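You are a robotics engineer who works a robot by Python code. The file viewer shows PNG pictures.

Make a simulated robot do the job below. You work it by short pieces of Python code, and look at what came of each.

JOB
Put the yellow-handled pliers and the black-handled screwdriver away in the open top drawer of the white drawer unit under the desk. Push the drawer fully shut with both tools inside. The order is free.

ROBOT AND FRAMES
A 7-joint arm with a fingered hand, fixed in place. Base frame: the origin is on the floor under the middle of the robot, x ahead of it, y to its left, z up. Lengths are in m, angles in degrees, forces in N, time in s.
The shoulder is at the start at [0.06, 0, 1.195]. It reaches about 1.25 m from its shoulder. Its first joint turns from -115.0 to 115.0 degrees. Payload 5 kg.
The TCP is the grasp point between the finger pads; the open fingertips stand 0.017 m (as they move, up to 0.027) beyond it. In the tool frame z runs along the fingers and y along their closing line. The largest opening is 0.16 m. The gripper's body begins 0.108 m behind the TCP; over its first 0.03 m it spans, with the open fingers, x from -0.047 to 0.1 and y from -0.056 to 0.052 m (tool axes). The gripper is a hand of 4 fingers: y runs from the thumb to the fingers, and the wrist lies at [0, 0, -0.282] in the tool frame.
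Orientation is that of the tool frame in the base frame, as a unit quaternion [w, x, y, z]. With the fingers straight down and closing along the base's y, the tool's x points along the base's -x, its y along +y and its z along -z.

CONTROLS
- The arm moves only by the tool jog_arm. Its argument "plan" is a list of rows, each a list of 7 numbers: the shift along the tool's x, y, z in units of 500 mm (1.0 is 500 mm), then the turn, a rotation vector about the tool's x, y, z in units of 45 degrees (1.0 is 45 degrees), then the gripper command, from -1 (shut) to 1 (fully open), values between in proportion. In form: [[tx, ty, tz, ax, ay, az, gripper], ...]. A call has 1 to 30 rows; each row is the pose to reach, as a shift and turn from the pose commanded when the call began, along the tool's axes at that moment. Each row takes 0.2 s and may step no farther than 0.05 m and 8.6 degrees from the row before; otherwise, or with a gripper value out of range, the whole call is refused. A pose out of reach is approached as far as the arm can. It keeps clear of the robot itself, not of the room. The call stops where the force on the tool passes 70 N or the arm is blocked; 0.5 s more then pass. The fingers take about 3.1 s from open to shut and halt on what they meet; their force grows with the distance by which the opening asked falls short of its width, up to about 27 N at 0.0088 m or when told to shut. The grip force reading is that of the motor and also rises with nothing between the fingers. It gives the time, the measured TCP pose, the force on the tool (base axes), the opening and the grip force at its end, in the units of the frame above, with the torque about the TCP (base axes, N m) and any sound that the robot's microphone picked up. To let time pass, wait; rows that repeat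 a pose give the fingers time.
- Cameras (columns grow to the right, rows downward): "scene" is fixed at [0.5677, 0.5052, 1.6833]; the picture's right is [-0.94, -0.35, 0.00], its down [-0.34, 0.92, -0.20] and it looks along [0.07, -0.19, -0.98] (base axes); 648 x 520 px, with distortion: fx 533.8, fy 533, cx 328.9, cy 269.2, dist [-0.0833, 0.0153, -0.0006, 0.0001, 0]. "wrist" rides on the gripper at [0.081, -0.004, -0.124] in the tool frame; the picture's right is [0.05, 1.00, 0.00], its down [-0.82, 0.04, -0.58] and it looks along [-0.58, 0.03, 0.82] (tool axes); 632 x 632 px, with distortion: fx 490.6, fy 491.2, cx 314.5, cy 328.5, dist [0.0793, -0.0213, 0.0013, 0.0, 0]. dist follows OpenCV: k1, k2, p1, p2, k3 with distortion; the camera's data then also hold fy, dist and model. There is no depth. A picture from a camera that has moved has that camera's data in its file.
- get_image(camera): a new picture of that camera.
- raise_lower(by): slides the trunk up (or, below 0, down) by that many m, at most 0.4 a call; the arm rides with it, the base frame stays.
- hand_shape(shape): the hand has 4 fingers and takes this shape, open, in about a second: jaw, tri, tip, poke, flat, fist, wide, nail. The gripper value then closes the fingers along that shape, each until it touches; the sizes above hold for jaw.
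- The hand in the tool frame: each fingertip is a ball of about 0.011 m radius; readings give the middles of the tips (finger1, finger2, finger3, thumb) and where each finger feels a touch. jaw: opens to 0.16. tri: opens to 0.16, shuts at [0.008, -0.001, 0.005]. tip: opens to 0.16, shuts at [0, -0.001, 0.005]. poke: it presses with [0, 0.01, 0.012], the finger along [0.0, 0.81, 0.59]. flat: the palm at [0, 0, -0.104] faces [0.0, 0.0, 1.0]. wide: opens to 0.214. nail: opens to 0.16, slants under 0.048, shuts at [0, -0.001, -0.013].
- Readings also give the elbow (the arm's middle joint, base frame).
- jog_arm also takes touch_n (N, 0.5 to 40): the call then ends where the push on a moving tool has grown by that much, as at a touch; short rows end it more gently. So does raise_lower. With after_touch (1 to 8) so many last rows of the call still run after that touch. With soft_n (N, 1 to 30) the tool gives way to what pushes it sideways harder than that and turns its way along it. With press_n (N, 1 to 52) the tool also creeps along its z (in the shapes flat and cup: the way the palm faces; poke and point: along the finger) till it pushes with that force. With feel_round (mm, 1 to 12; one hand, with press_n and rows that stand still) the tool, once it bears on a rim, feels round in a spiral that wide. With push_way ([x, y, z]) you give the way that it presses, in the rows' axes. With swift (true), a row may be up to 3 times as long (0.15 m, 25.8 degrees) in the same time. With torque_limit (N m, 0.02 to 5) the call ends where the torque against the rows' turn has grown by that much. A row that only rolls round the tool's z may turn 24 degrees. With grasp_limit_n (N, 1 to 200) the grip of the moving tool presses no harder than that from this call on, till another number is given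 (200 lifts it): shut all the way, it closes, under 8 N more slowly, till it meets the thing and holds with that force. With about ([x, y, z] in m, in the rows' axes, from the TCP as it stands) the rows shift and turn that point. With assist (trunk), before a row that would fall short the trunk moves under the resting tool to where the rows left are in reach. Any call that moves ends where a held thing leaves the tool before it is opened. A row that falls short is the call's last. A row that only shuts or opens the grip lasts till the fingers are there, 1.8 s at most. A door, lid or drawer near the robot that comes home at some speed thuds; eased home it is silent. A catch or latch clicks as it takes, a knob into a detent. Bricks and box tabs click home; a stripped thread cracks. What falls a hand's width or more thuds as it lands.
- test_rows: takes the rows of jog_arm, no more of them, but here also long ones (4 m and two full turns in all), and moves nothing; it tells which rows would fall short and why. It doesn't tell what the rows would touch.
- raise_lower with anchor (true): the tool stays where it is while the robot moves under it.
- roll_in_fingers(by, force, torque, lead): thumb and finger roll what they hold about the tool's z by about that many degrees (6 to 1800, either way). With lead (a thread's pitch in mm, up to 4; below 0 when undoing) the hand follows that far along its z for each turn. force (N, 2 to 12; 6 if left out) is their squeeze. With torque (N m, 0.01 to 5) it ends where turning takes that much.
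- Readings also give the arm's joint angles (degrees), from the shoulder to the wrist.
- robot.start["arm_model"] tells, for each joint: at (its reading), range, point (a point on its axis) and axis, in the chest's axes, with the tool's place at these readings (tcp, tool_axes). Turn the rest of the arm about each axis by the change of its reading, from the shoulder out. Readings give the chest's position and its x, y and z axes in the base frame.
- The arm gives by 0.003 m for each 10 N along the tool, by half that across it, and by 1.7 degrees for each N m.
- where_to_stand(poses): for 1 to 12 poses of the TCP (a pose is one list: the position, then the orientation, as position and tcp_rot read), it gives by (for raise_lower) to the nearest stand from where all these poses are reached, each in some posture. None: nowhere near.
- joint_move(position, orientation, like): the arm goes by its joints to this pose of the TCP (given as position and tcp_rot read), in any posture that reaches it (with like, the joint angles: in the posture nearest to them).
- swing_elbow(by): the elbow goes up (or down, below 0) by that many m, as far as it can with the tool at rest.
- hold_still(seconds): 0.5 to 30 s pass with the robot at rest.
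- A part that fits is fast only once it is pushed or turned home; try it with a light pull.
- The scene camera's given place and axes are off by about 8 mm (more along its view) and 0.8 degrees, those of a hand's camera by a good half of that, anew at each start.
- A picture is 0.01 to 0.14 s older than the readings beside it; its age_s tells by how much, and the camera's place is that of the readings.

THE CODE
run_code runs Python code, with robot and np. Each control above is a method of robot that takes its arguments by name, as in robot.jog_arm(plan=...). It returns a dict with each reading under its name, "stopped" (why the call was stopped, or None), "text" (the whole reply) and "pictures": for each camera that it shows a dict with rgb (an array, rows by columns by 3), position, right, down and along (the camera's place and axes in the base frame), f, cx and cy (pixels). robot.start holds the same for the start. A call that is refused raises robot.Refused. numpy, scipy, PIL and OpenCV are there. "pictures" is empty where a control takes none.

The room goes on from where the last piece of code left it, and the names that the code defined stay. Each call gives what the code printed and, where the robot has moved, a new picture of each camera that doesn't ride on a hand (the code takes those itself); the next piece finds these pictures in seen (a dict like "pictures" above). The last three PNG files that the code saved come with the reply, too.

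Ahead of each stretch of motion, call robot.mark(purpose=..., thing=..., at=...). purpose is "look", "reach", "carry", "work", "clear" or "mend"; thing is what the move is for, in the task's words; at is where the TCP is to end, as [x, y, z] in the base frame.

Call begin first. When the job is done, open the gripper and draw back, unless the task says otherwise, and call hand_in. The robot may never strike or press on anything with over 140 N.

Request:
begin()

```text
The code runs in /workdir/runs/start0.
time: 0.0
position: [0.6904, -0.2564, 0.9501]
tcp_rot: [0.0, 0.001, 1.0, 0.0]
ft_force: [-0.1, -0.4, 0.0]
wrist_torque: [-0.03, -0.02, -0.02]
grip_width: 0.1601
gripper_force: 0.0
shape: jaw
fingertips: [[0.0303, 0.0905, 0.0071], [-0.0003, 0.0905, 0.0072], [-0.0303, 0.09, 0.0065], [-0.0002, -0.092, 0.0043]]
joint angles: [23.1, 39.1, 1.2, 100.4, -1.2, 40.5, -111.2]
elbow: [0.3784, -0.135, 1.5556]
trunk travel left (down, up): [-0.55, 0.44]
chest position: [-0.0004, 0.0006, 1.1945]
chest axes: [[1.0, -0.0002, -0.0001], [0.0002, 1.0, 0.0], [0.0001, 0.0, 1.0]]
at 0 s; pictures: scene
```

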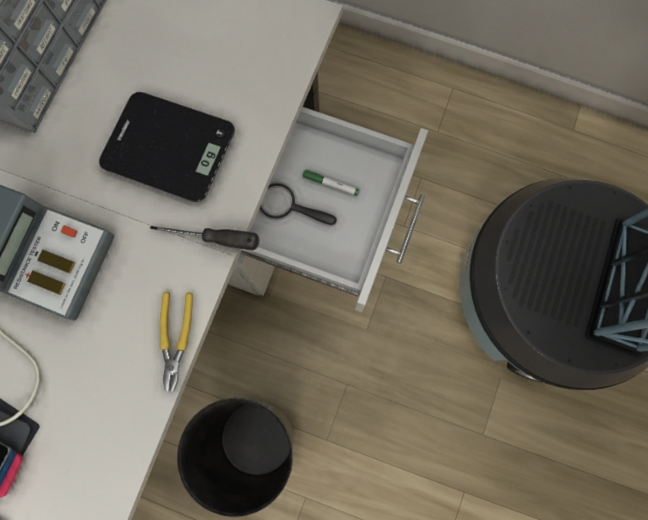

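```python
import numpy as np, cv2
from PIL import Image
print({k:(v if k!='pictures' else list(v.keys())) for k,v in robot.start.items()})
r=robot.get_image(camera='wrist'); print(r['text'])
w=r['pictures']['wrist']; print({k:v for k,v in w.items() if k!='rgb'})
Image.fromarray(w['rgb']).save('w0.png')
r=robot.get_image(camera='scene')
s=r['pictures']['scene']; print({k:v for k,v in s.items() if k!='rgb'})
s0=s; w0=w
Image.fromarray(s['rgb']).resize((1944,1560),Image.LANCZOS).save('s0.png')
```

```text
{'stopped': None, 'text': 'time: 0.0\nposition: [0.6904, -0.2564, 0.9501]\ntcp_rot: [0.0, 0.001, 1.0, 0.0]\nft_force: [-0.1, -0.4, 0.0]\nwrist_torque: [-0.03, -0.02, -0.02]\ngrip_width: 0.1601\ngripper_force: 0.0\nshape: jaw\nfingertips: [[0.0303, 0.0905, 0.0071], [-0.0003, 0.0905, 0.0072], [-0.0303, 0.09, 0.0065], [-0.0002, -0.092, 0.0043]]\njoint angles: [23.1, 39.1, 1.2, 100.4, -1.2, 40.5, -111.2]\nelbow: [0.3784, -0.135, 1.5556]\ntrunk travel left (down, up): [-0.55, 0.44]\nchest position: [-0.0004, 0.0006, 1.1945]\nchest axes: [[1.0, -0.0002, -0.0001], [0.0002, 1.0, 0.0], [0.0001, 0.0, 1.0]]', 'time': 0.0, 'position': [0.6904, -0.2564, 0.9501], 'tcp_rot': [0.0, 0.001, 1.0, 0.0], 'ft_force': [-0.1, -0.4, 0.0], 'wrist_torque': [-0.03, -0.02, -0.02], 'grip_width': 0.1601, 'gripper_force': 0.0, 'shape': 'jaw', 'fingertips': [[0.0303, 0.0905, 0.0071], [-0.0003, 0.0905, 0.0072], [-0.0303, 0.09, 0.0065], [-0.0002, -0.092, 0.0043]], 'joint angles': [23.1, 39.1, 1.2, 100.4, -1.2, 40.5, -111.2], 'elbow': [0.3784, -0.135, 1.5556], 'trunk travel left (down, up)': [-0.55, 0.44], 'chest position': [-0.0004, 0.0006, 1.1945], 'chest axes': [[1.0, -0.0002, -0.0001], [0.0002, 1.0, 0.0], [0.0001, 0.0, 1.0]], 'pictures': ['scene', 'wrist'], 'arm_model': {'at': [23.08, 39.09, 1.22, 100.39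, -1.19, 40.53, -111.22], 'range': [[-112.0, 112.0], [-18.0, 155.0], [-147.0, 147.0], [2.0, 147.0], [-164.0, 164.0], [-115.0, 115.0], [-172.0, 172.0]], 'point': [[0.0599, 0.0, -0.0999], [0.0599, 0.0, 0.0001], [0.1467, -0.037, 0.1163], [0.3806, -0.1356, 0.3603], [0.5002, -0.1831, 0.2763], [0.69, -0.2568, 0.0382], [0.69, -0.2569, -0.0318]], 'axis': [[0.0001, 0.0, -1.0], [0.392, 0.92, 0.0], [0.58, -0.2472, 0.7762], [0.3768, 0.9262, 0.0134], [0.6058, -0.2354, -0.76], [0.3622, 0.9321, -0.0001], [0.0001, -0.0001, -1.0]], 'slides': [False, False, False, False, False, False, False], 'tcp': [0.69, -0.2569, -0.2435], 'tool_axes': [[-1.0, 0.0003, -0.0001], [0.0003, 1.0, -0.0001], [0.0001, -0.0001, -1.0]]}}
taken
{'position': array([ 0.6079, -0.261 ,  1.0765]), 'right': array([-0.0514,  0.9987, -0.001 ]), 'down': array([0.8156, 0.0426, 0.5772]), 'along': array([ 0.5764,  0.0288, -0.8167]), 'f': 490.6, 'cx': 314.5, 'cy': 328.5, 'fy': 491.2, 'dist': array([ 0.0793, -0.0213,  0.0013,  0.    ,  0.    ]), 'model': 'radial', 'age_s': 0.118}
{'position': array([0.5677, 0.5052, 1.6833]), 'right': array([-0.9378, -0.3473,  0.    ]), 'down': array([-0.34  ,  0.918 , -0.2042]), 'along': array([ 0.0709, -0.1915, -0.9789]), 'f': 533.8, 'cx': 328.9, 'cy': 269.2, 'fy': 533.0, 'dist': array([-0.0833,  0.0153, -0.0006,  0.0001,  0.    ]), 'model': 'radial', 'age_s': 0.121}
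at 0 s; pictures: w0.png, s0.png
```

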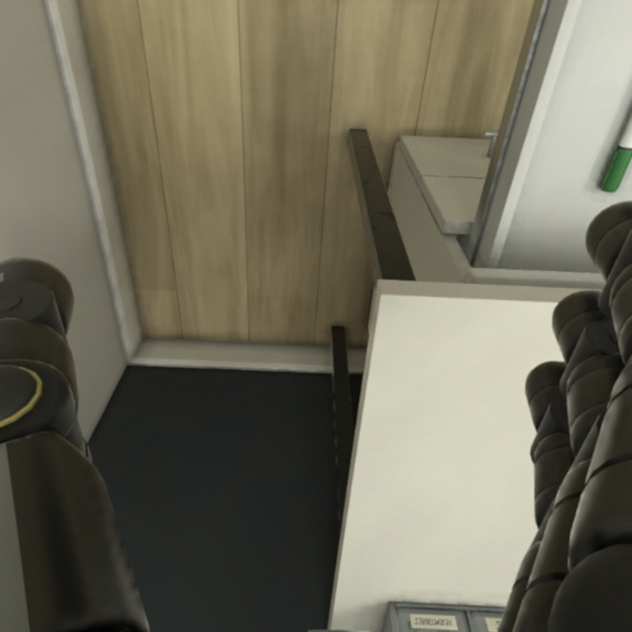

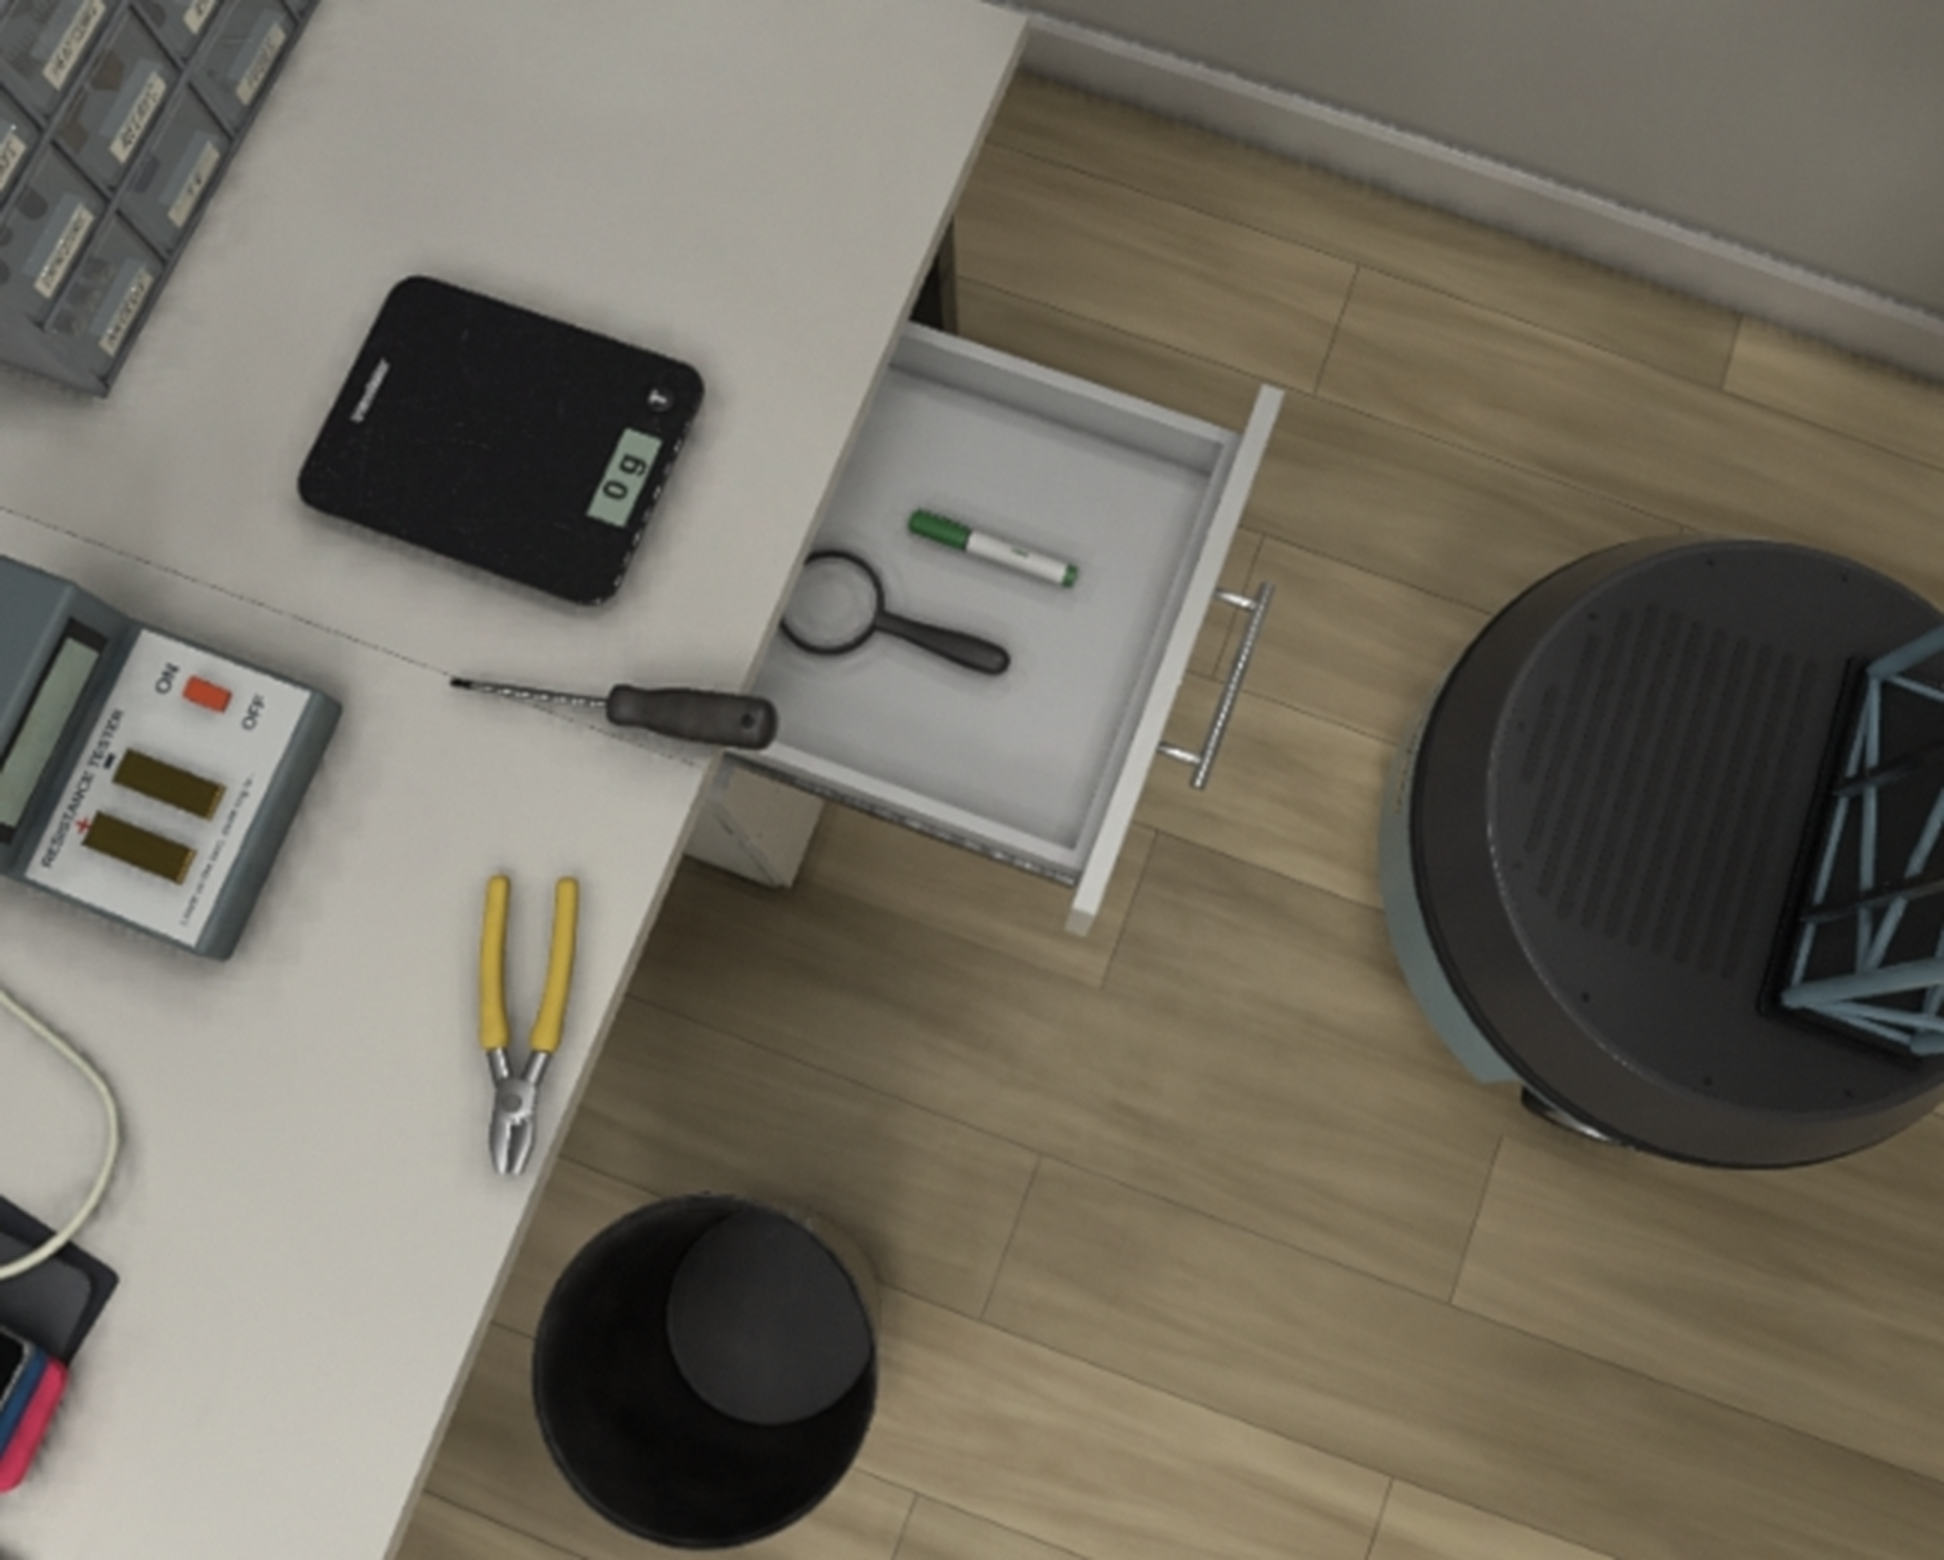

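```python
from scipy.spatial.transform import Rotation as Rot
def K(c): return np.array([[c['f'],0,c['cx']],[0,c['fy'],c['cy']],[0,0,1.]])
def Rc(c): return np.array([c['right'],c['down'],c['along']]).T
def ray(c,u,v):
    p=cv2.undistortPoints(np.array([[[u,v]]],float),K(c),np.array(c['dist'],float))[0,0]
    d=Rc(c)@np.array([p[0],p[1],1.]); return np.array(c['position'],float),d/np.linalg.norm(d)
def onz(c,u,v,z):
    o,d=ray(c,u,v); return o+d*(z-o[2])/d[2]
def proj(c,P):
    P=np.atleast_2d(np.array(P,float)); X=(P-np.array(c['position']))@Rc(c)
    return cv2.projectPoints(X,np.zeros(3),np.zeros(3),K(c),np.array(c['dist'],float))[0][:,0]
def tri(*obs):
    A=np.zeros((3,3));b=np.zeros(3);rs=[]
    for c,u,v in obs:
        o,d=ray(c,u,v);M=np.eye(3)-np.outer(d,d);A+=M;b+=M@o;rs.append((o,M))
    P=np.linalg.solve(A,b); return P,[np.linalg.norm(M@(P-o)) for o,M in rs]
np.set_printoptions(precision=4,suppress=True)
def S(u,v): return (u+.5)/3-.5,(v+.5)/3-.5
print('desk corner',tri((s0,*S(1028,18)),(w0,379,281)))
print('marker cap end',tri((s0,*S(910,520)),(w0,608,190)))
print('marker cap/white',tri((s0,*S(968,538)),(w0,625,148)))
def crop(c,box,k,name):
    im=Image.fromarray(c['rgb']).crop(box); im=im.resize((im.width*k,im.height*k),Image.BICUBIC); im.save(name)
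crop(w0,(332,0,632,330),4,'a.png')
crop(s0,(200,70,450,330),6,'b.png')
```

```text
desk corner (array([ 0.798 , -0.2027,  0.7456]), [np.float64(0.0035324192120981734), np.float64(0.0035324192120982255)])
marker cap end (array([0.7907, 0.0825, 0.5161]), [np.float64(0.002327953814538529), np.float64(0.002327953814538664)])
marker cap/white (array([0.7439, 0.0811, 0.5168]), [np.float64(0.003111325562479727), np.float64(0.003111325562479635)])
at 0 s; pictures: a.png, b.png
```

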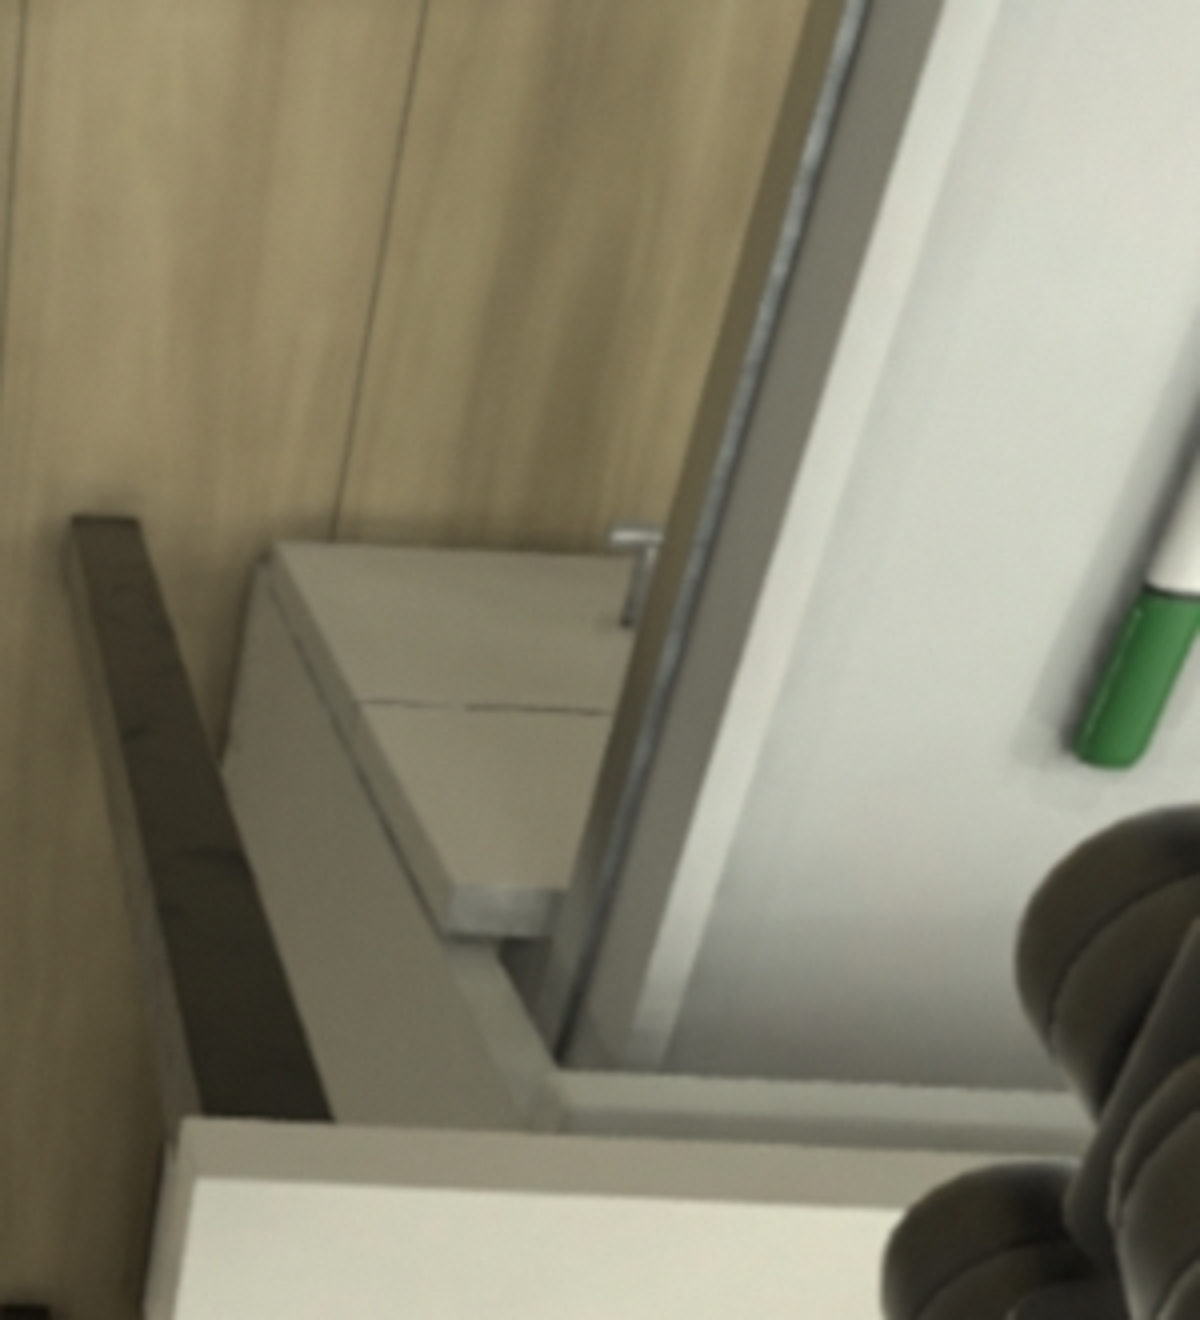

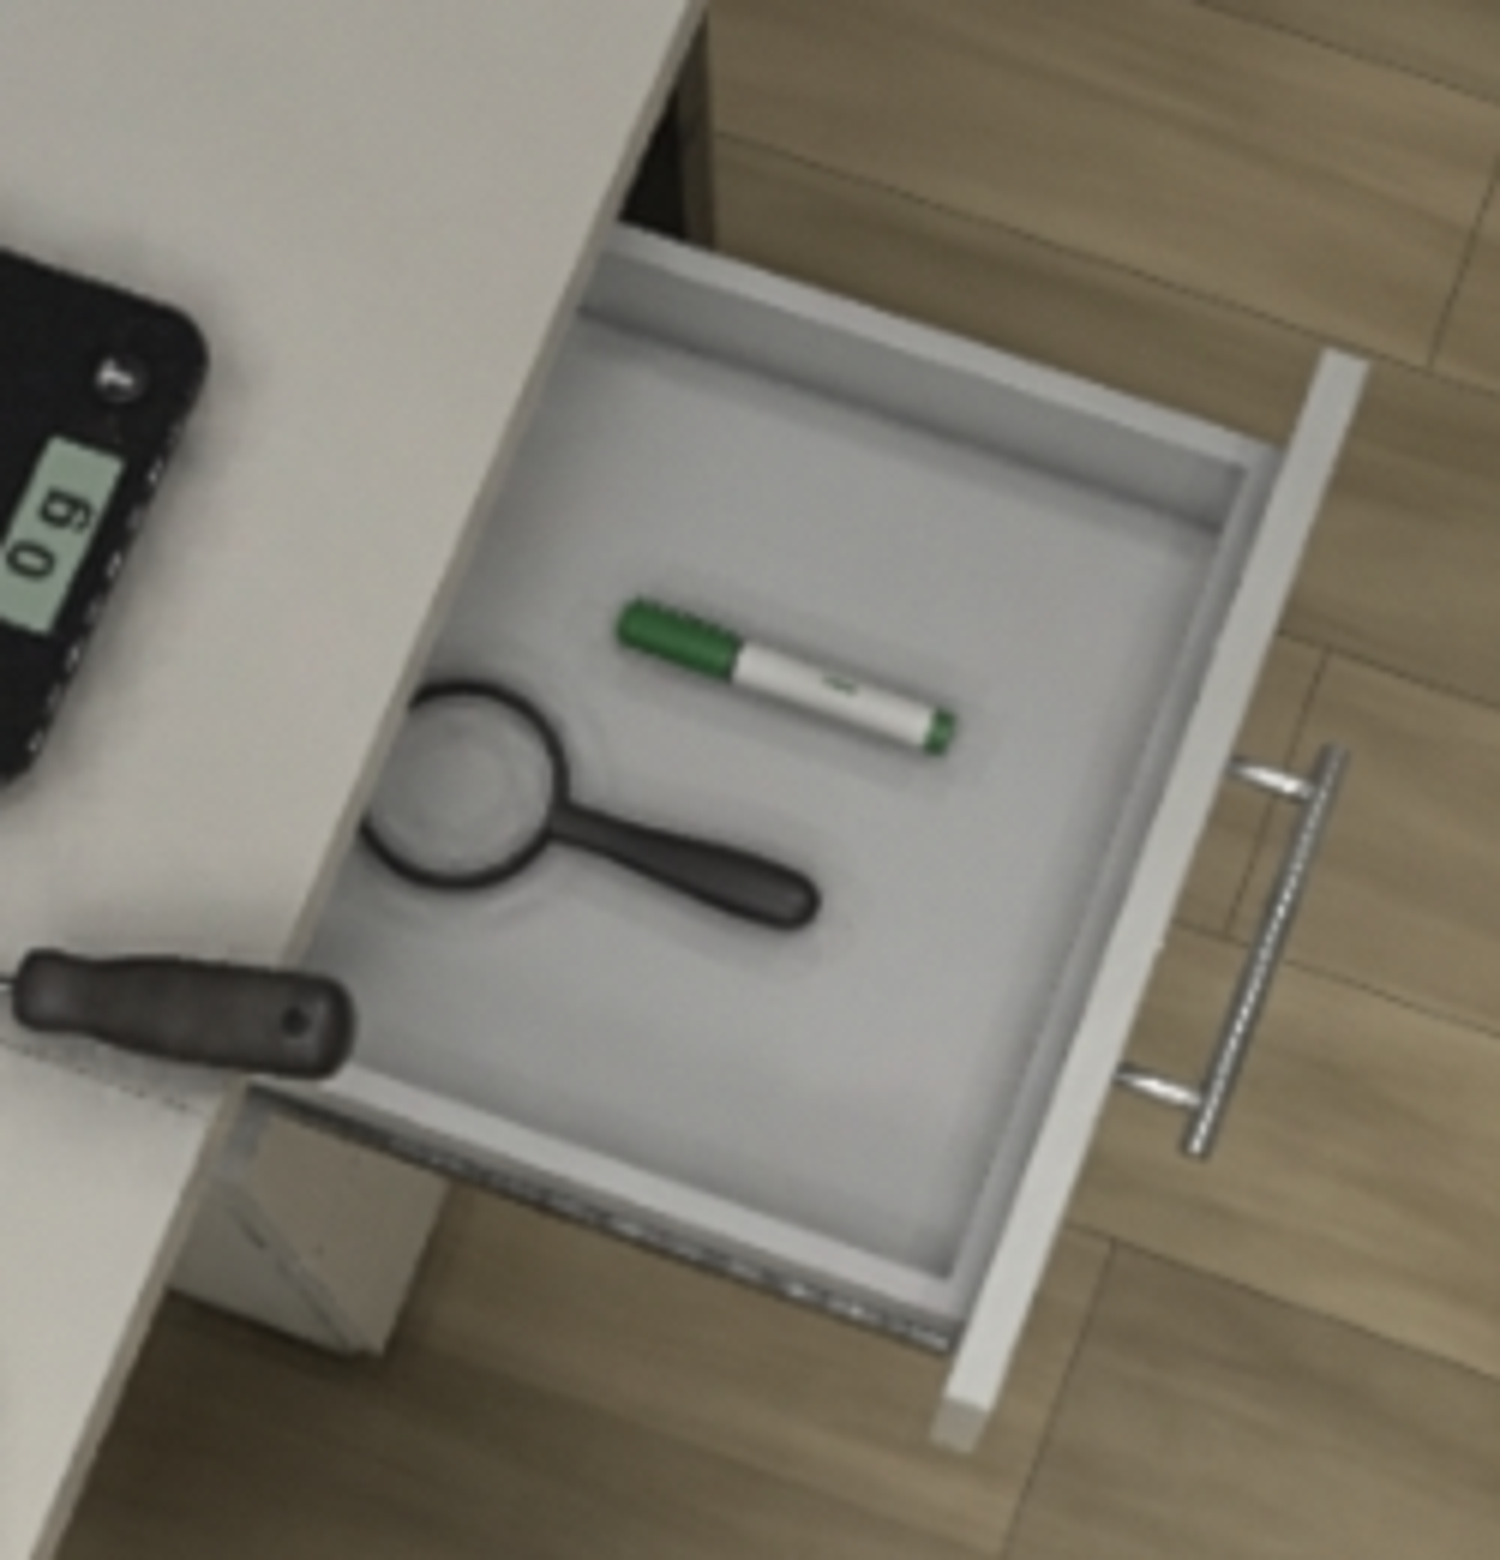

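```python
crop(s0,(310,0,370,50),16,'a.png')
crop(s0,(140,205,280,275),10,'b.png')
crop(s0,(130,280,230,400),10,'c.png')
```

```text
at 0 s; pictures: a.png, b.png, c.png
```

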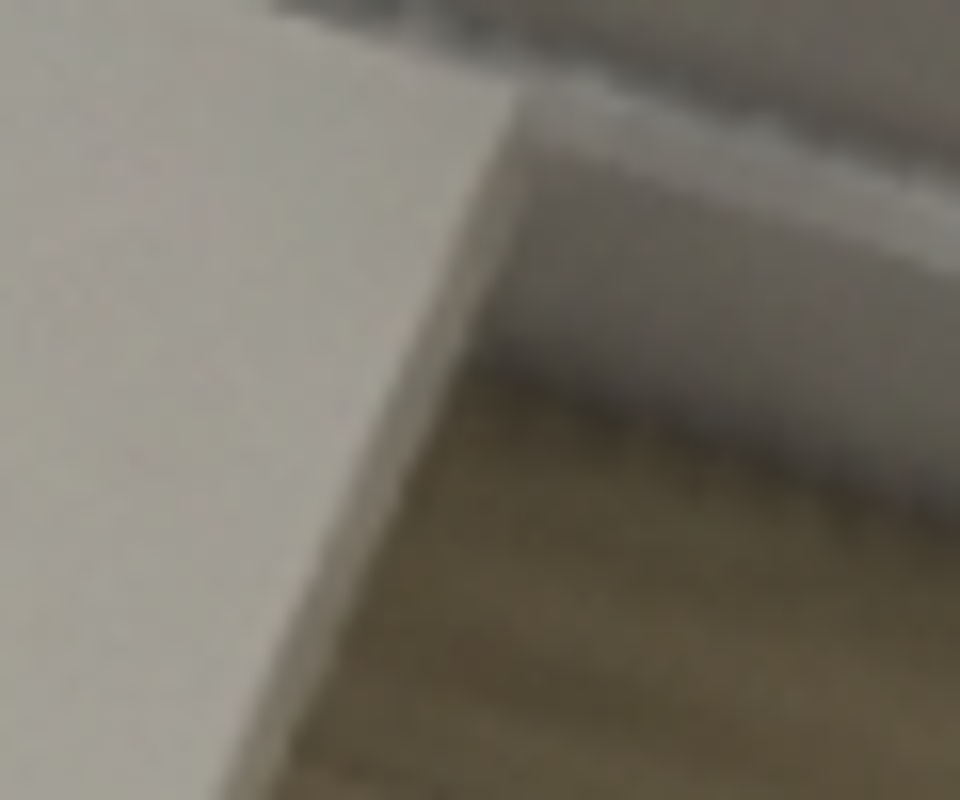

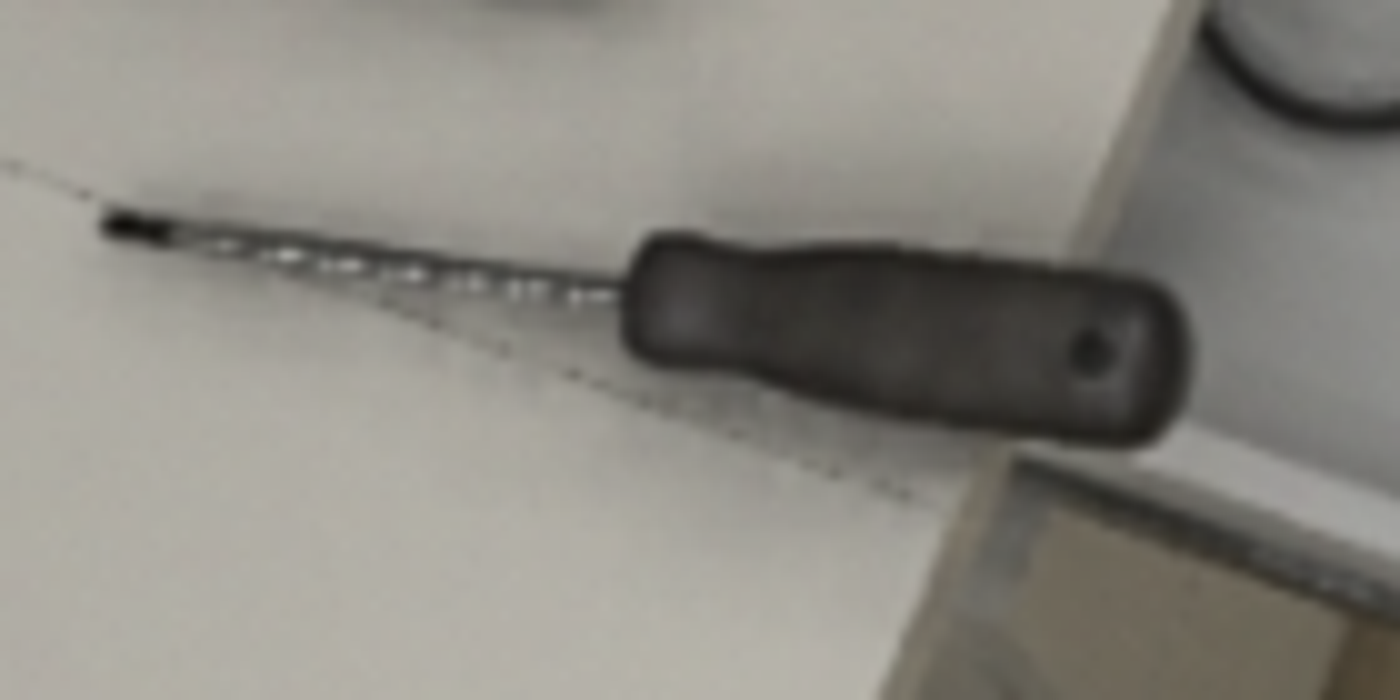

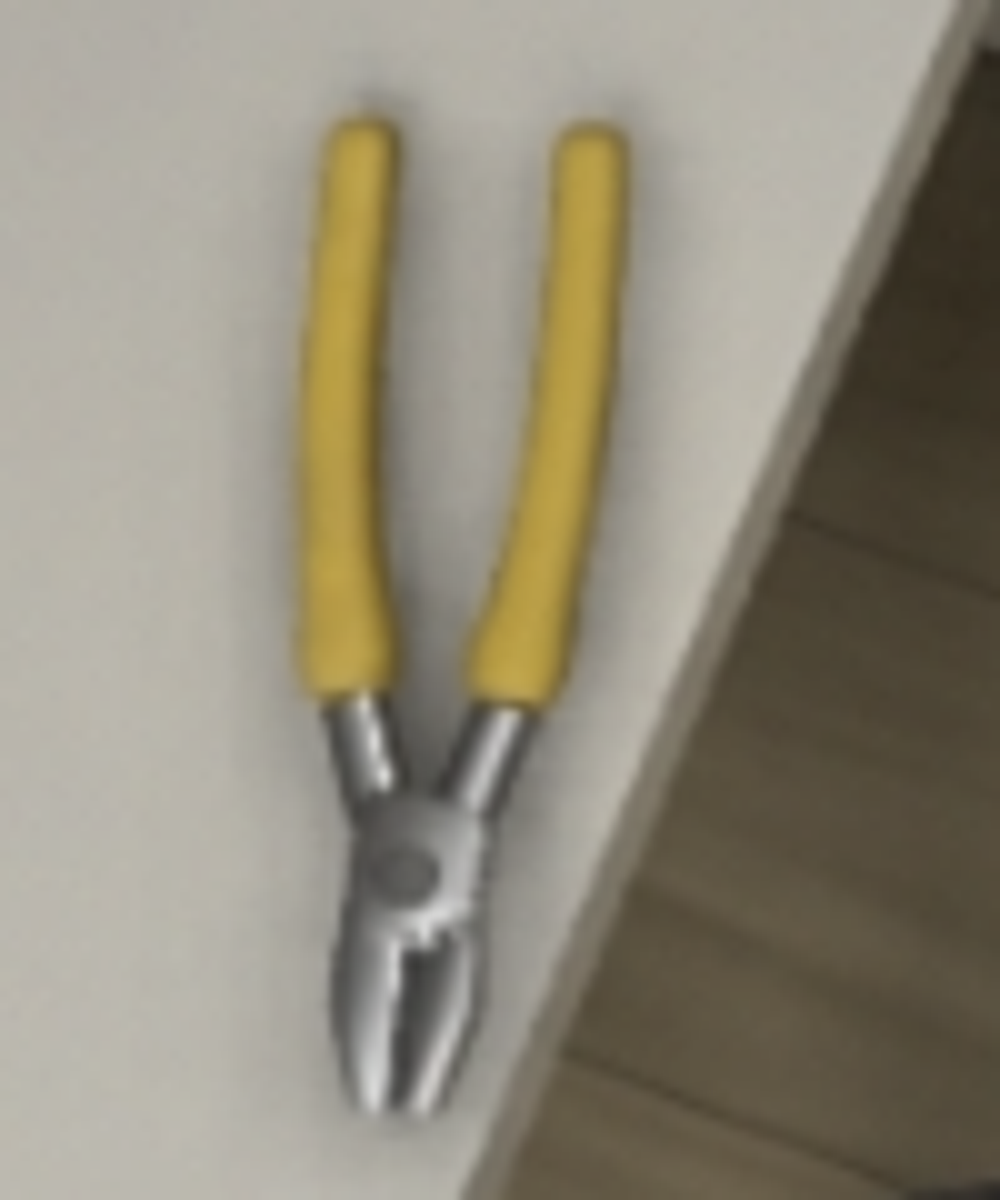

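```python
def C(box,k,u,v): return box[0]+(u+.5)/k-.5, box[1]+(v+.5)/k-.5
print('corner',tri((s0,*C((310,0),16,524,84)),(w0,*C((332,0),4,195,1180))))
zd=0.75
for z in (0.74,0.76):
  print('z',z)
  for n,(u,v) in dict(tip=(100,222),neck=(625,297),mid=(900,330),end=(1190,368),sideA=(910,245),sideB=(885,415),edgeA=(1068,250),edgeB=(985,440)).items(): print('sd',n,onz(s0,*C((140,205),10,u,v),z+(0.003 if n=='tip' else 0 if 'edge' in n else 0.014)))
  for n,(u,v) in dict(endL=(365,120),endR=(592,125),outL=(300,450),outR=(610,460),outL2=(297,650),outR2=(572,660),piv=(410,875),tip=(398,1115),edge1=(950,0),edge2=(462,1195)).items(): print('pl',n,onz(s0,*C((130,280),10,u,v),z+(0 if 'edge' in n else 0.006)))
B=lambda u,v:C((200,70),6,u,v)
for n,(u,v,z) in dict(floorFR=(1222,533,.507),floorBR=(580,312,.507),rimFR=(1245,465,.58),rimFL=(950,1278,.58),rimBR=(608,250,.58),rimBL=(350,1060,.58),frontR_in=(1325,347,.61),frontR_out=(1368,362,.61),frontL_out=(990,1410,.61),frontL_in=(946,1395,.61),hR=(1337,748,.54),hL=(1195,1155,.54),mk1=(618,620,.516),mk2=(955,735,.516),mg=(462,785,.515),mgend=(820,905,.515)).items(): print(n,onz(s0,*B(u,v),z))
```

```text
corner (array([ 0.8006, -0.2007,  0.754 ]), [np.float64(0.0005196604008390176), np.float64(0.00051966040083883)])
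z 0.74
sd tip [0.9746 0.3612 0.743 ]
sd neck [0.8731 0.3425 0.754 ]
sd mid [0.8236 0.3309 0.754 ]
sd end [0.7716 0.3193 0.754 ]
sd sideA [0.8281 0.3155 0.754 ]
sd sideB [0.8201 0.3465 0.754 ]
sd edgeA [0.8042 0.3035 0.74  ]
sd edgeB [0.8049 0.3421 0.74  ]
pl endL [0.8951 0.4617 0.746 ]
pl endR [0.8561 0.4481 0.746 ]
pl outL [0.8822 0.5202 0.746 ]
pl outR [0.8294 0.5023 0.746 ]
pl outL2 [0.8685 0.5528 0.746 ]
pl outR2 [0.8219 0.5371 0.746 ]
pl piv [0.834  0.5817 0.746 ]
pl tip [0.8197 0.6204 0.746 ]
pl edge1 [0.8059 0.404  0.74  ]
pl edge2 [0.8054 0.6297 0.74  ]
z 0.76
sd tip [0.9659 0.3642 0.763 ]
sd neck [0.8665 0.346  0.774 ]
sd mid [0.8181 0.3347 0.774 ]
sd end [0.7673 0.3233 0.774 ]
sd sideA [0.8225 0.3196 0.774 ]
sd sideB [0.8147 0.3499 0.774 ]
sd edgeA [0.7992 0.3077 0.76  ]
sd edgeB [0.7998 0.3456 0.76  ]
pl endL [0.8881 0.4626 0.766 ]
pl endR [0.85   0.4494 0.766 ]
pl outL [0.8754 0.5199 0.766 ]
pl outR [0.8238 0.5023 0.766 ]
pl outL2 [0.862  0.5518 0.766 ]
pl outR2 [0.8165 0.5364 0.766 ]
pl piv [0.8284 0.5801 0.766 ]
pl tip [0.8144 0.6179 0.766 ]
pl edge1 [0.8009 0.4061 0.76  ]
pl edge2 [0.8004 0.6271 0.76  ]
floorFR [ 0.5811 -0.0373  0.507 ]
floorBR [ 0.8527 -0.0382  0.507 ]
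rimFR [ 0.5808 -0.0325  0.58  ]
rimFL [0.5804 0.2952 0.58  ]
rimBR [ 0.8344 -0.0322  0.58  ]
rimBL [0.8071 0.295  0.58  ]
frontR_in [ 0.5677 -0.0727  0.61  ]
frontR_out [ 0.5511 -0.0726  0.61  ]
frontL_out [0.5521 0.3389 0.61  ]
frontL_in [0.5678 0.3393 0.61  ]
hR [0.5123 0.0453 0.54  ]
hL [0.5121 0.2132 0.54  ]
mk1 [0.7893 0.0831 0.516 ]
mk2 [0.6509 0.0822 0.516 ]
mg [0.8216 0.1666 0.515 ]
mgend [0.6761 0.1641 0.515 ]
at 0 s; pictures: none, as the robot has not moved
```

```python
from scipy.spatial.transform import Slerp
from scipy.interpolate import CubicSpline, PchipInterpolator
R0=Rot.from_matrix(np.array([[-1,0,0],[0,1,0],[0,0,-1.]]))
def ori(yaw=0,tilt=0):  # tilt>0: fingers lean forward (+x)
    return Rot.from_euler('z',yaw,degrees=True)*Rot.from_euler('y',-tilt,degrees=True)*R0
def q(R): x=R.as_quat(); return [float(x[3]),float(x[0]),float(x[1]),float(x[2])]
def RQ(w): return Rot.from_quat([w[1],w[2],w[3],w[0]])
G=lambda w: float(np.clip(w/0.08-1,-1,1))
st=dict(p=np.array(robot.start['position']),R=RQ(robot.start['tcp_rot']),g=1.0)
def rows_from(poses):
    out=[]
    for p,R,g in poses:
        t=st['R'].inv().apply(np.array(p)-st['p'])/0.5
        a=(st['R'].inv()*R).as_rotvec(degrees=True)/45
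        out.append([float(x) for x in (*t,*a,g)])
    return out
def path(wps,Rend=None,g=None,vmax=0.045,amax=7.5,rot=(0,1),gr=(0,1),nmin=3):
    P=np.vstack([st['p']]+[np.array(w,float) for w in wps])
    Rend=st['R'] if Rend is None else Rend; g=st['g'] if g is None else g
    d=np.r_[0,np.cumsum(np.linalg.norm(np.diff(P,axis=0),axis=1)+1e-9)]
    sp=PchipInterpolator(d/d[-1],P)
    uu=np.linspace(0,1,400); L=np.r_[0,np.cumsum(np.linalg.norm(np.diff(sp(uu),axis=0),axis=1)+1e-12)]
    sl=Slerp([0,1],Rot.concatenate([st['R'],Rend]))
    for n in range(nmin,61):
        k=np.arange(n)+.5; v=np.minimum(1,np.minimum(k,n-k)/2.5); s=np.cumsum(v)/v.sum()
        ps=sp(np.interp(s*L[-1],L,uu)); fr=np.clip((s-rot[0])/(rot[1]-rot[0]),0,1); Rs=sl(fr)
        gs=st['g']+(g-st['g'])*np.clip((s-gr[0])/(gr[1]-gr[0]),0,1)
        dp=np.linalg.norm(np.diff(np.vstack([st['p'],ps]),axis=0),axis=1).max()
        da=np.diff(np.r_[0,fr]).max()*np.degrees((st['R'].inv()*Rend).magnitude())
        if dp<=vmax and da<=amax: break
    return [(ps[i],Rs[i],float(gs[i])) for i in range(n)]
def sync(r):
    st['p']=np.array(r['position']); st['R']=RQ(r['tcp_rot'])
def go(poses,**kw):
    r=robot.jog_arm(plan=rows_from(poses),**kw)
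    st['g']=poses[-1][2]
    if r['stopped'] or 'press_n' in kw or 'soft_n' in kw or np.linalg.norm(np.array(r['position'])-poses[-1][0])>0.004: sync(r)
    else: st['p']=np.array(poses[-1][0]); st['R']=poses[-1][1]
    print('stopped:',r['stopped']); print(r['text']); return r
def wrist(name,k=2):
    w=robot.get_image(camera='wrist')['pictures']['wrist']
    Image.fromarray(w['rgb']).resize((632*k,632*k),Image.BICUBIC).save(name); return w
poses=[[0.825,0.335,0.78]+q(ori(11.8)),[0.845,0.53,0.78]+q(ori(-71.3)),[0.845,0.53,0.85]+q(ori(-71.3)),[0.68,0.23,0.53]+q(ori(0)),[0.70,0.02,0.53]+q(ori(0)),[0.49,0.13,0.57]+q(ori(0,45)),[0.81,0.13,0.57]+q(ori(0,45))]
print(robot.where_to_stand(poses=poses)['text'])
for p in poses: print(p[:3],robot.where_to_stand(poses=[p])['text'])
for z in (0.78,0.85): print(robot.test_rows(plan=rows_from([([0.845,0.53,z],ori(-71.3),0)]))['text'])
for u,v in [(600,600),(700,385),(410,278),(298,485),(340,705),(225,958)]: print(onz(s0,*S(u,v),0.765))
```

```text
by: None
[0.825, 0.335, 0.78] by: -0.1
[0.845, 0.53, 0.78] by: None
[0.845, 0.53, 0.85] by: None
[0.68, 0.23, 0.53] by: 0.0
[0.7, 0.02, 0.53] by: 0.0
[0.49, 0.13, 0.57] by: 0.0
[0.81, 0.13, 0.57] by: 0.0
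every row is in reach
fingertips at the last pose, as now bent (base frame): [[0.919, 0.587, 0.774], [0.929, 0.559, 0.774], [0.938, 0.53, 0.774], [0.756, 0.5, 0.777]]
every row is in reach
fingertips at the last pose, as now bent (base frame): [[0.919, 0.587, 0.844], [0.929, 0.559, 0.844], [0.938, 0.53, 0.844], [0.756, 0.5, 0.847]]
[0.8995 0.2859 0.765 ]
[0.8971 0.1339 0.765 ]
[1.1036 0.1275 0.765 ]
[1.1093 0.2815 0.765 ]
[1.0222 0.4013 0.765 ]
[1.0222 0.5649 0.765 ]
at 0 s; pictures: scene
```

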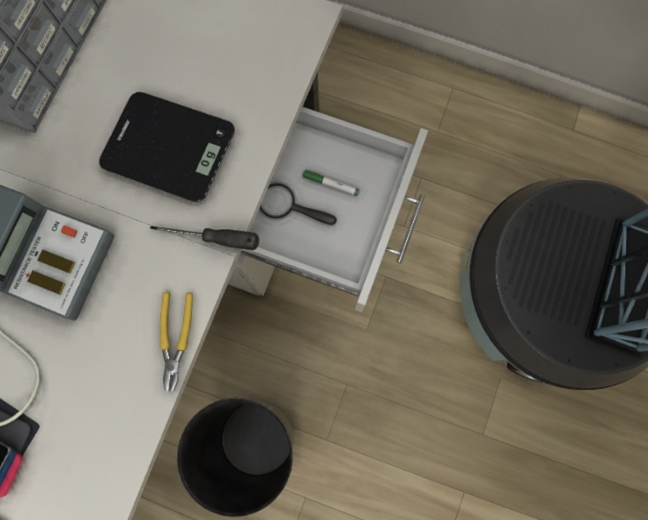

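```python
am=robot.start['arm_model']
def fk(j,ch=1.1945):
    T=np.eye(4); pts=[]
    for a0,a,p,ax in zip(am['at'],j,am['point'],am['axis']):
        p=np.array(p); pts.append(T[:3,:3]@p+T[:3,3]+[0,0,ch])
        Rm=Rot.from_rotvec(np.array(ax)/np.linalg.norm(ax)*np.radians(a-a0)).as_matrix()
        M=np.eye(4);M[:3,:3]=Rm;M[:3,3]=p-Rm@p;T=T@M
    return T[:3,:3]@np.array(am['tcp'])+T[:3,3]+[0,0,ch],T[:3,:3]@np.array(am['tool_axes']).T,pts
for e in (2,5,10,15,20,25,30,40,50):
    j=list(am['at']);j[3]=e;p,Rm,pts=fk(j);print(e,np.linalg.norm(pts[5]-pts[1]))
for P in ([0.845,0.53,0.78],[0.845,0.53,0.85],[0.86,0.55,0.78],[0.825,0.335,0.78]):
    print(P,[round(float(np.linalg.norm(np.array(P)+[0,0,.282]-[0.06,0,h])),4) for h in (1.195,1.145,1.095,1.045)])
for P in ([0.845,0.53,0.775],[0.85,0.535,0.775],[0.855,0.54,0.775],[0.86,0.55,0.775],[0.87,0.56,0.775]):
    print(P,robot.test_rows(plan=rows_from([(P,ori(-71.3),0)]))['text'].split('\n')[0])
```

```text
2 0.9612364289320996
5 0.9627305666073523
10 0.9637565681249234
15 0.9629508875448002
20 0.9603150657782212
25 0.9558541441591925
30 0.9495766553540936
40 0.9316234651412287
50 0.9065928451169666
[0.845, 0.53, 0.78] [0.9565, 0.9508, 0.9477, 0.9473]
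[0.845, 0.53, 0.85] [0.9493, 0.9473, 0.9479, 0.9512]
[0.86, 0.55, 0.78] [0.9799, 0.9744, 0.9714, 0.971]
[0.825, 0.335, 0.78] [0.8457, 0.8392, 0.8358, 0.8353]
[0.845, 0.53, 0.775] every row is in reach
[0.85, 0.535, 0.775] every row is in reach
[0.855, 0.54, 0.775] would fall short: row 1 (row 1: the arm is stretched; short by 0.007 m and 1.0 degrees; the last pose is in reach with the trunk moved by -0.05 m; with assist the robot looks for a place from which the rows are in reach)
[0.86, 0.55, 0.775] would fall short: row 1 (row 1: the arm is stretched; short by 0.02 m and 2.0 degrees; no clear posture reaches the last pose from here; it does with the tool turned by [27.0, -13.0, 0.0] degrees about the base axes; with assist the robot looks for a place from which the rows are in reach)
[0.87, 0.56, 0.775] would fall short: row 1 (row 1: the arm is stretched; short by 0.042 m and 3.0 degrees; no clear posture reaches the last pose from here; it does with the tool turned by [27.0, -13.0, 0.0] degrees about the base axes; with assist the robot looks for a place from which the rows are in reach)
at 0 s; pictures: scene
```

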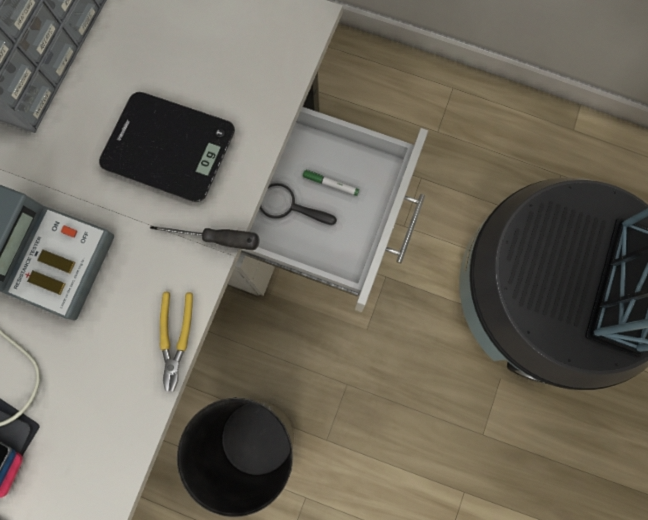

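```python
robot.mark(purpose='reach',thing='black-handled screwdriver',at=[0.825,0.335,0.78])
r=robot.raise_lower(by=-0.08); print(r['text']); sync(r)
r=go(path([[0.74,0.10,0.875],[0.822,0.334,0.85]],ori(11.8),G(0.065)))
w1=wrist('w1.png'); r1=r
```

```text
time: 1.5
position: [0.6914, -0.2565, 0.8718]
tcp_rot: [0.0, 0.001, 1.0, 0.0]
ft_force: [-0.7, 0.0, -0.7]
wrist_torque: [-0.02, 0.06, -0.03]
grip_width: 0.1601
gripper_force: 0.1
shape: jaw
fingertips: [[0.0303, 0.0905, 0.0071], [-0.0003, 0.0905, 0.0072], [-0.0303, 0.09, 0.0065], [-0.0002, -0.092, 0.0043]]
joint angles: [23.1, 39.1, 1.3, 100.4, -1.3, 40.6, -111.1]
elbow: [0.3789, -0.1358, 1.4754]
trunk travel left (down, up): [-0.47, 0.52]
chest position: [0.0002, -0.0001, 1.1155]
chest axes: [[1.0, 0.0, -0.0003], [0.0, 1.0, 0.0002], [0.0003, -0.0002, 1.0]]
stopped: None
time: 5.2
position: [0.8201, 0.3349, 0.8502]
tcp_rot: [-0.001, -0.104, 0.995, -0.002]
ft_force: [0.4, 0.4, -0.1]
wrist_torque: [-0.04, -0.07, -0.01]
grip_width: 0.0646
gripper_force: 0.1
shape: jaw
fingertips: [[0.0295, 0.0433, 0.006], [0.0006, 0.0435, 0.0065], [-0.0298, 0.0442, 0.0059], [-0.0001, -0.0445, 0.0052]]
joint angles: [-21.5, 54.8, 4.3, 71.5, -4.5, 53.9, -75.3]
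elbow: [0.4626, 0.1621, 1.3685]
joints allow a turn about the tool's z of: [280.0, -120.0]
trunk travel left (down, up): [-0.47, 0.52]
chest position: [0.0001, 0.0004, 1.1154]
chest axes: [[1.0, 0.0, -0.0002], [0.0, 1.0, -0.0003], [0.0002, 0.0003, 1.0]]
at 5 s; pictures: scene, w1.png
```

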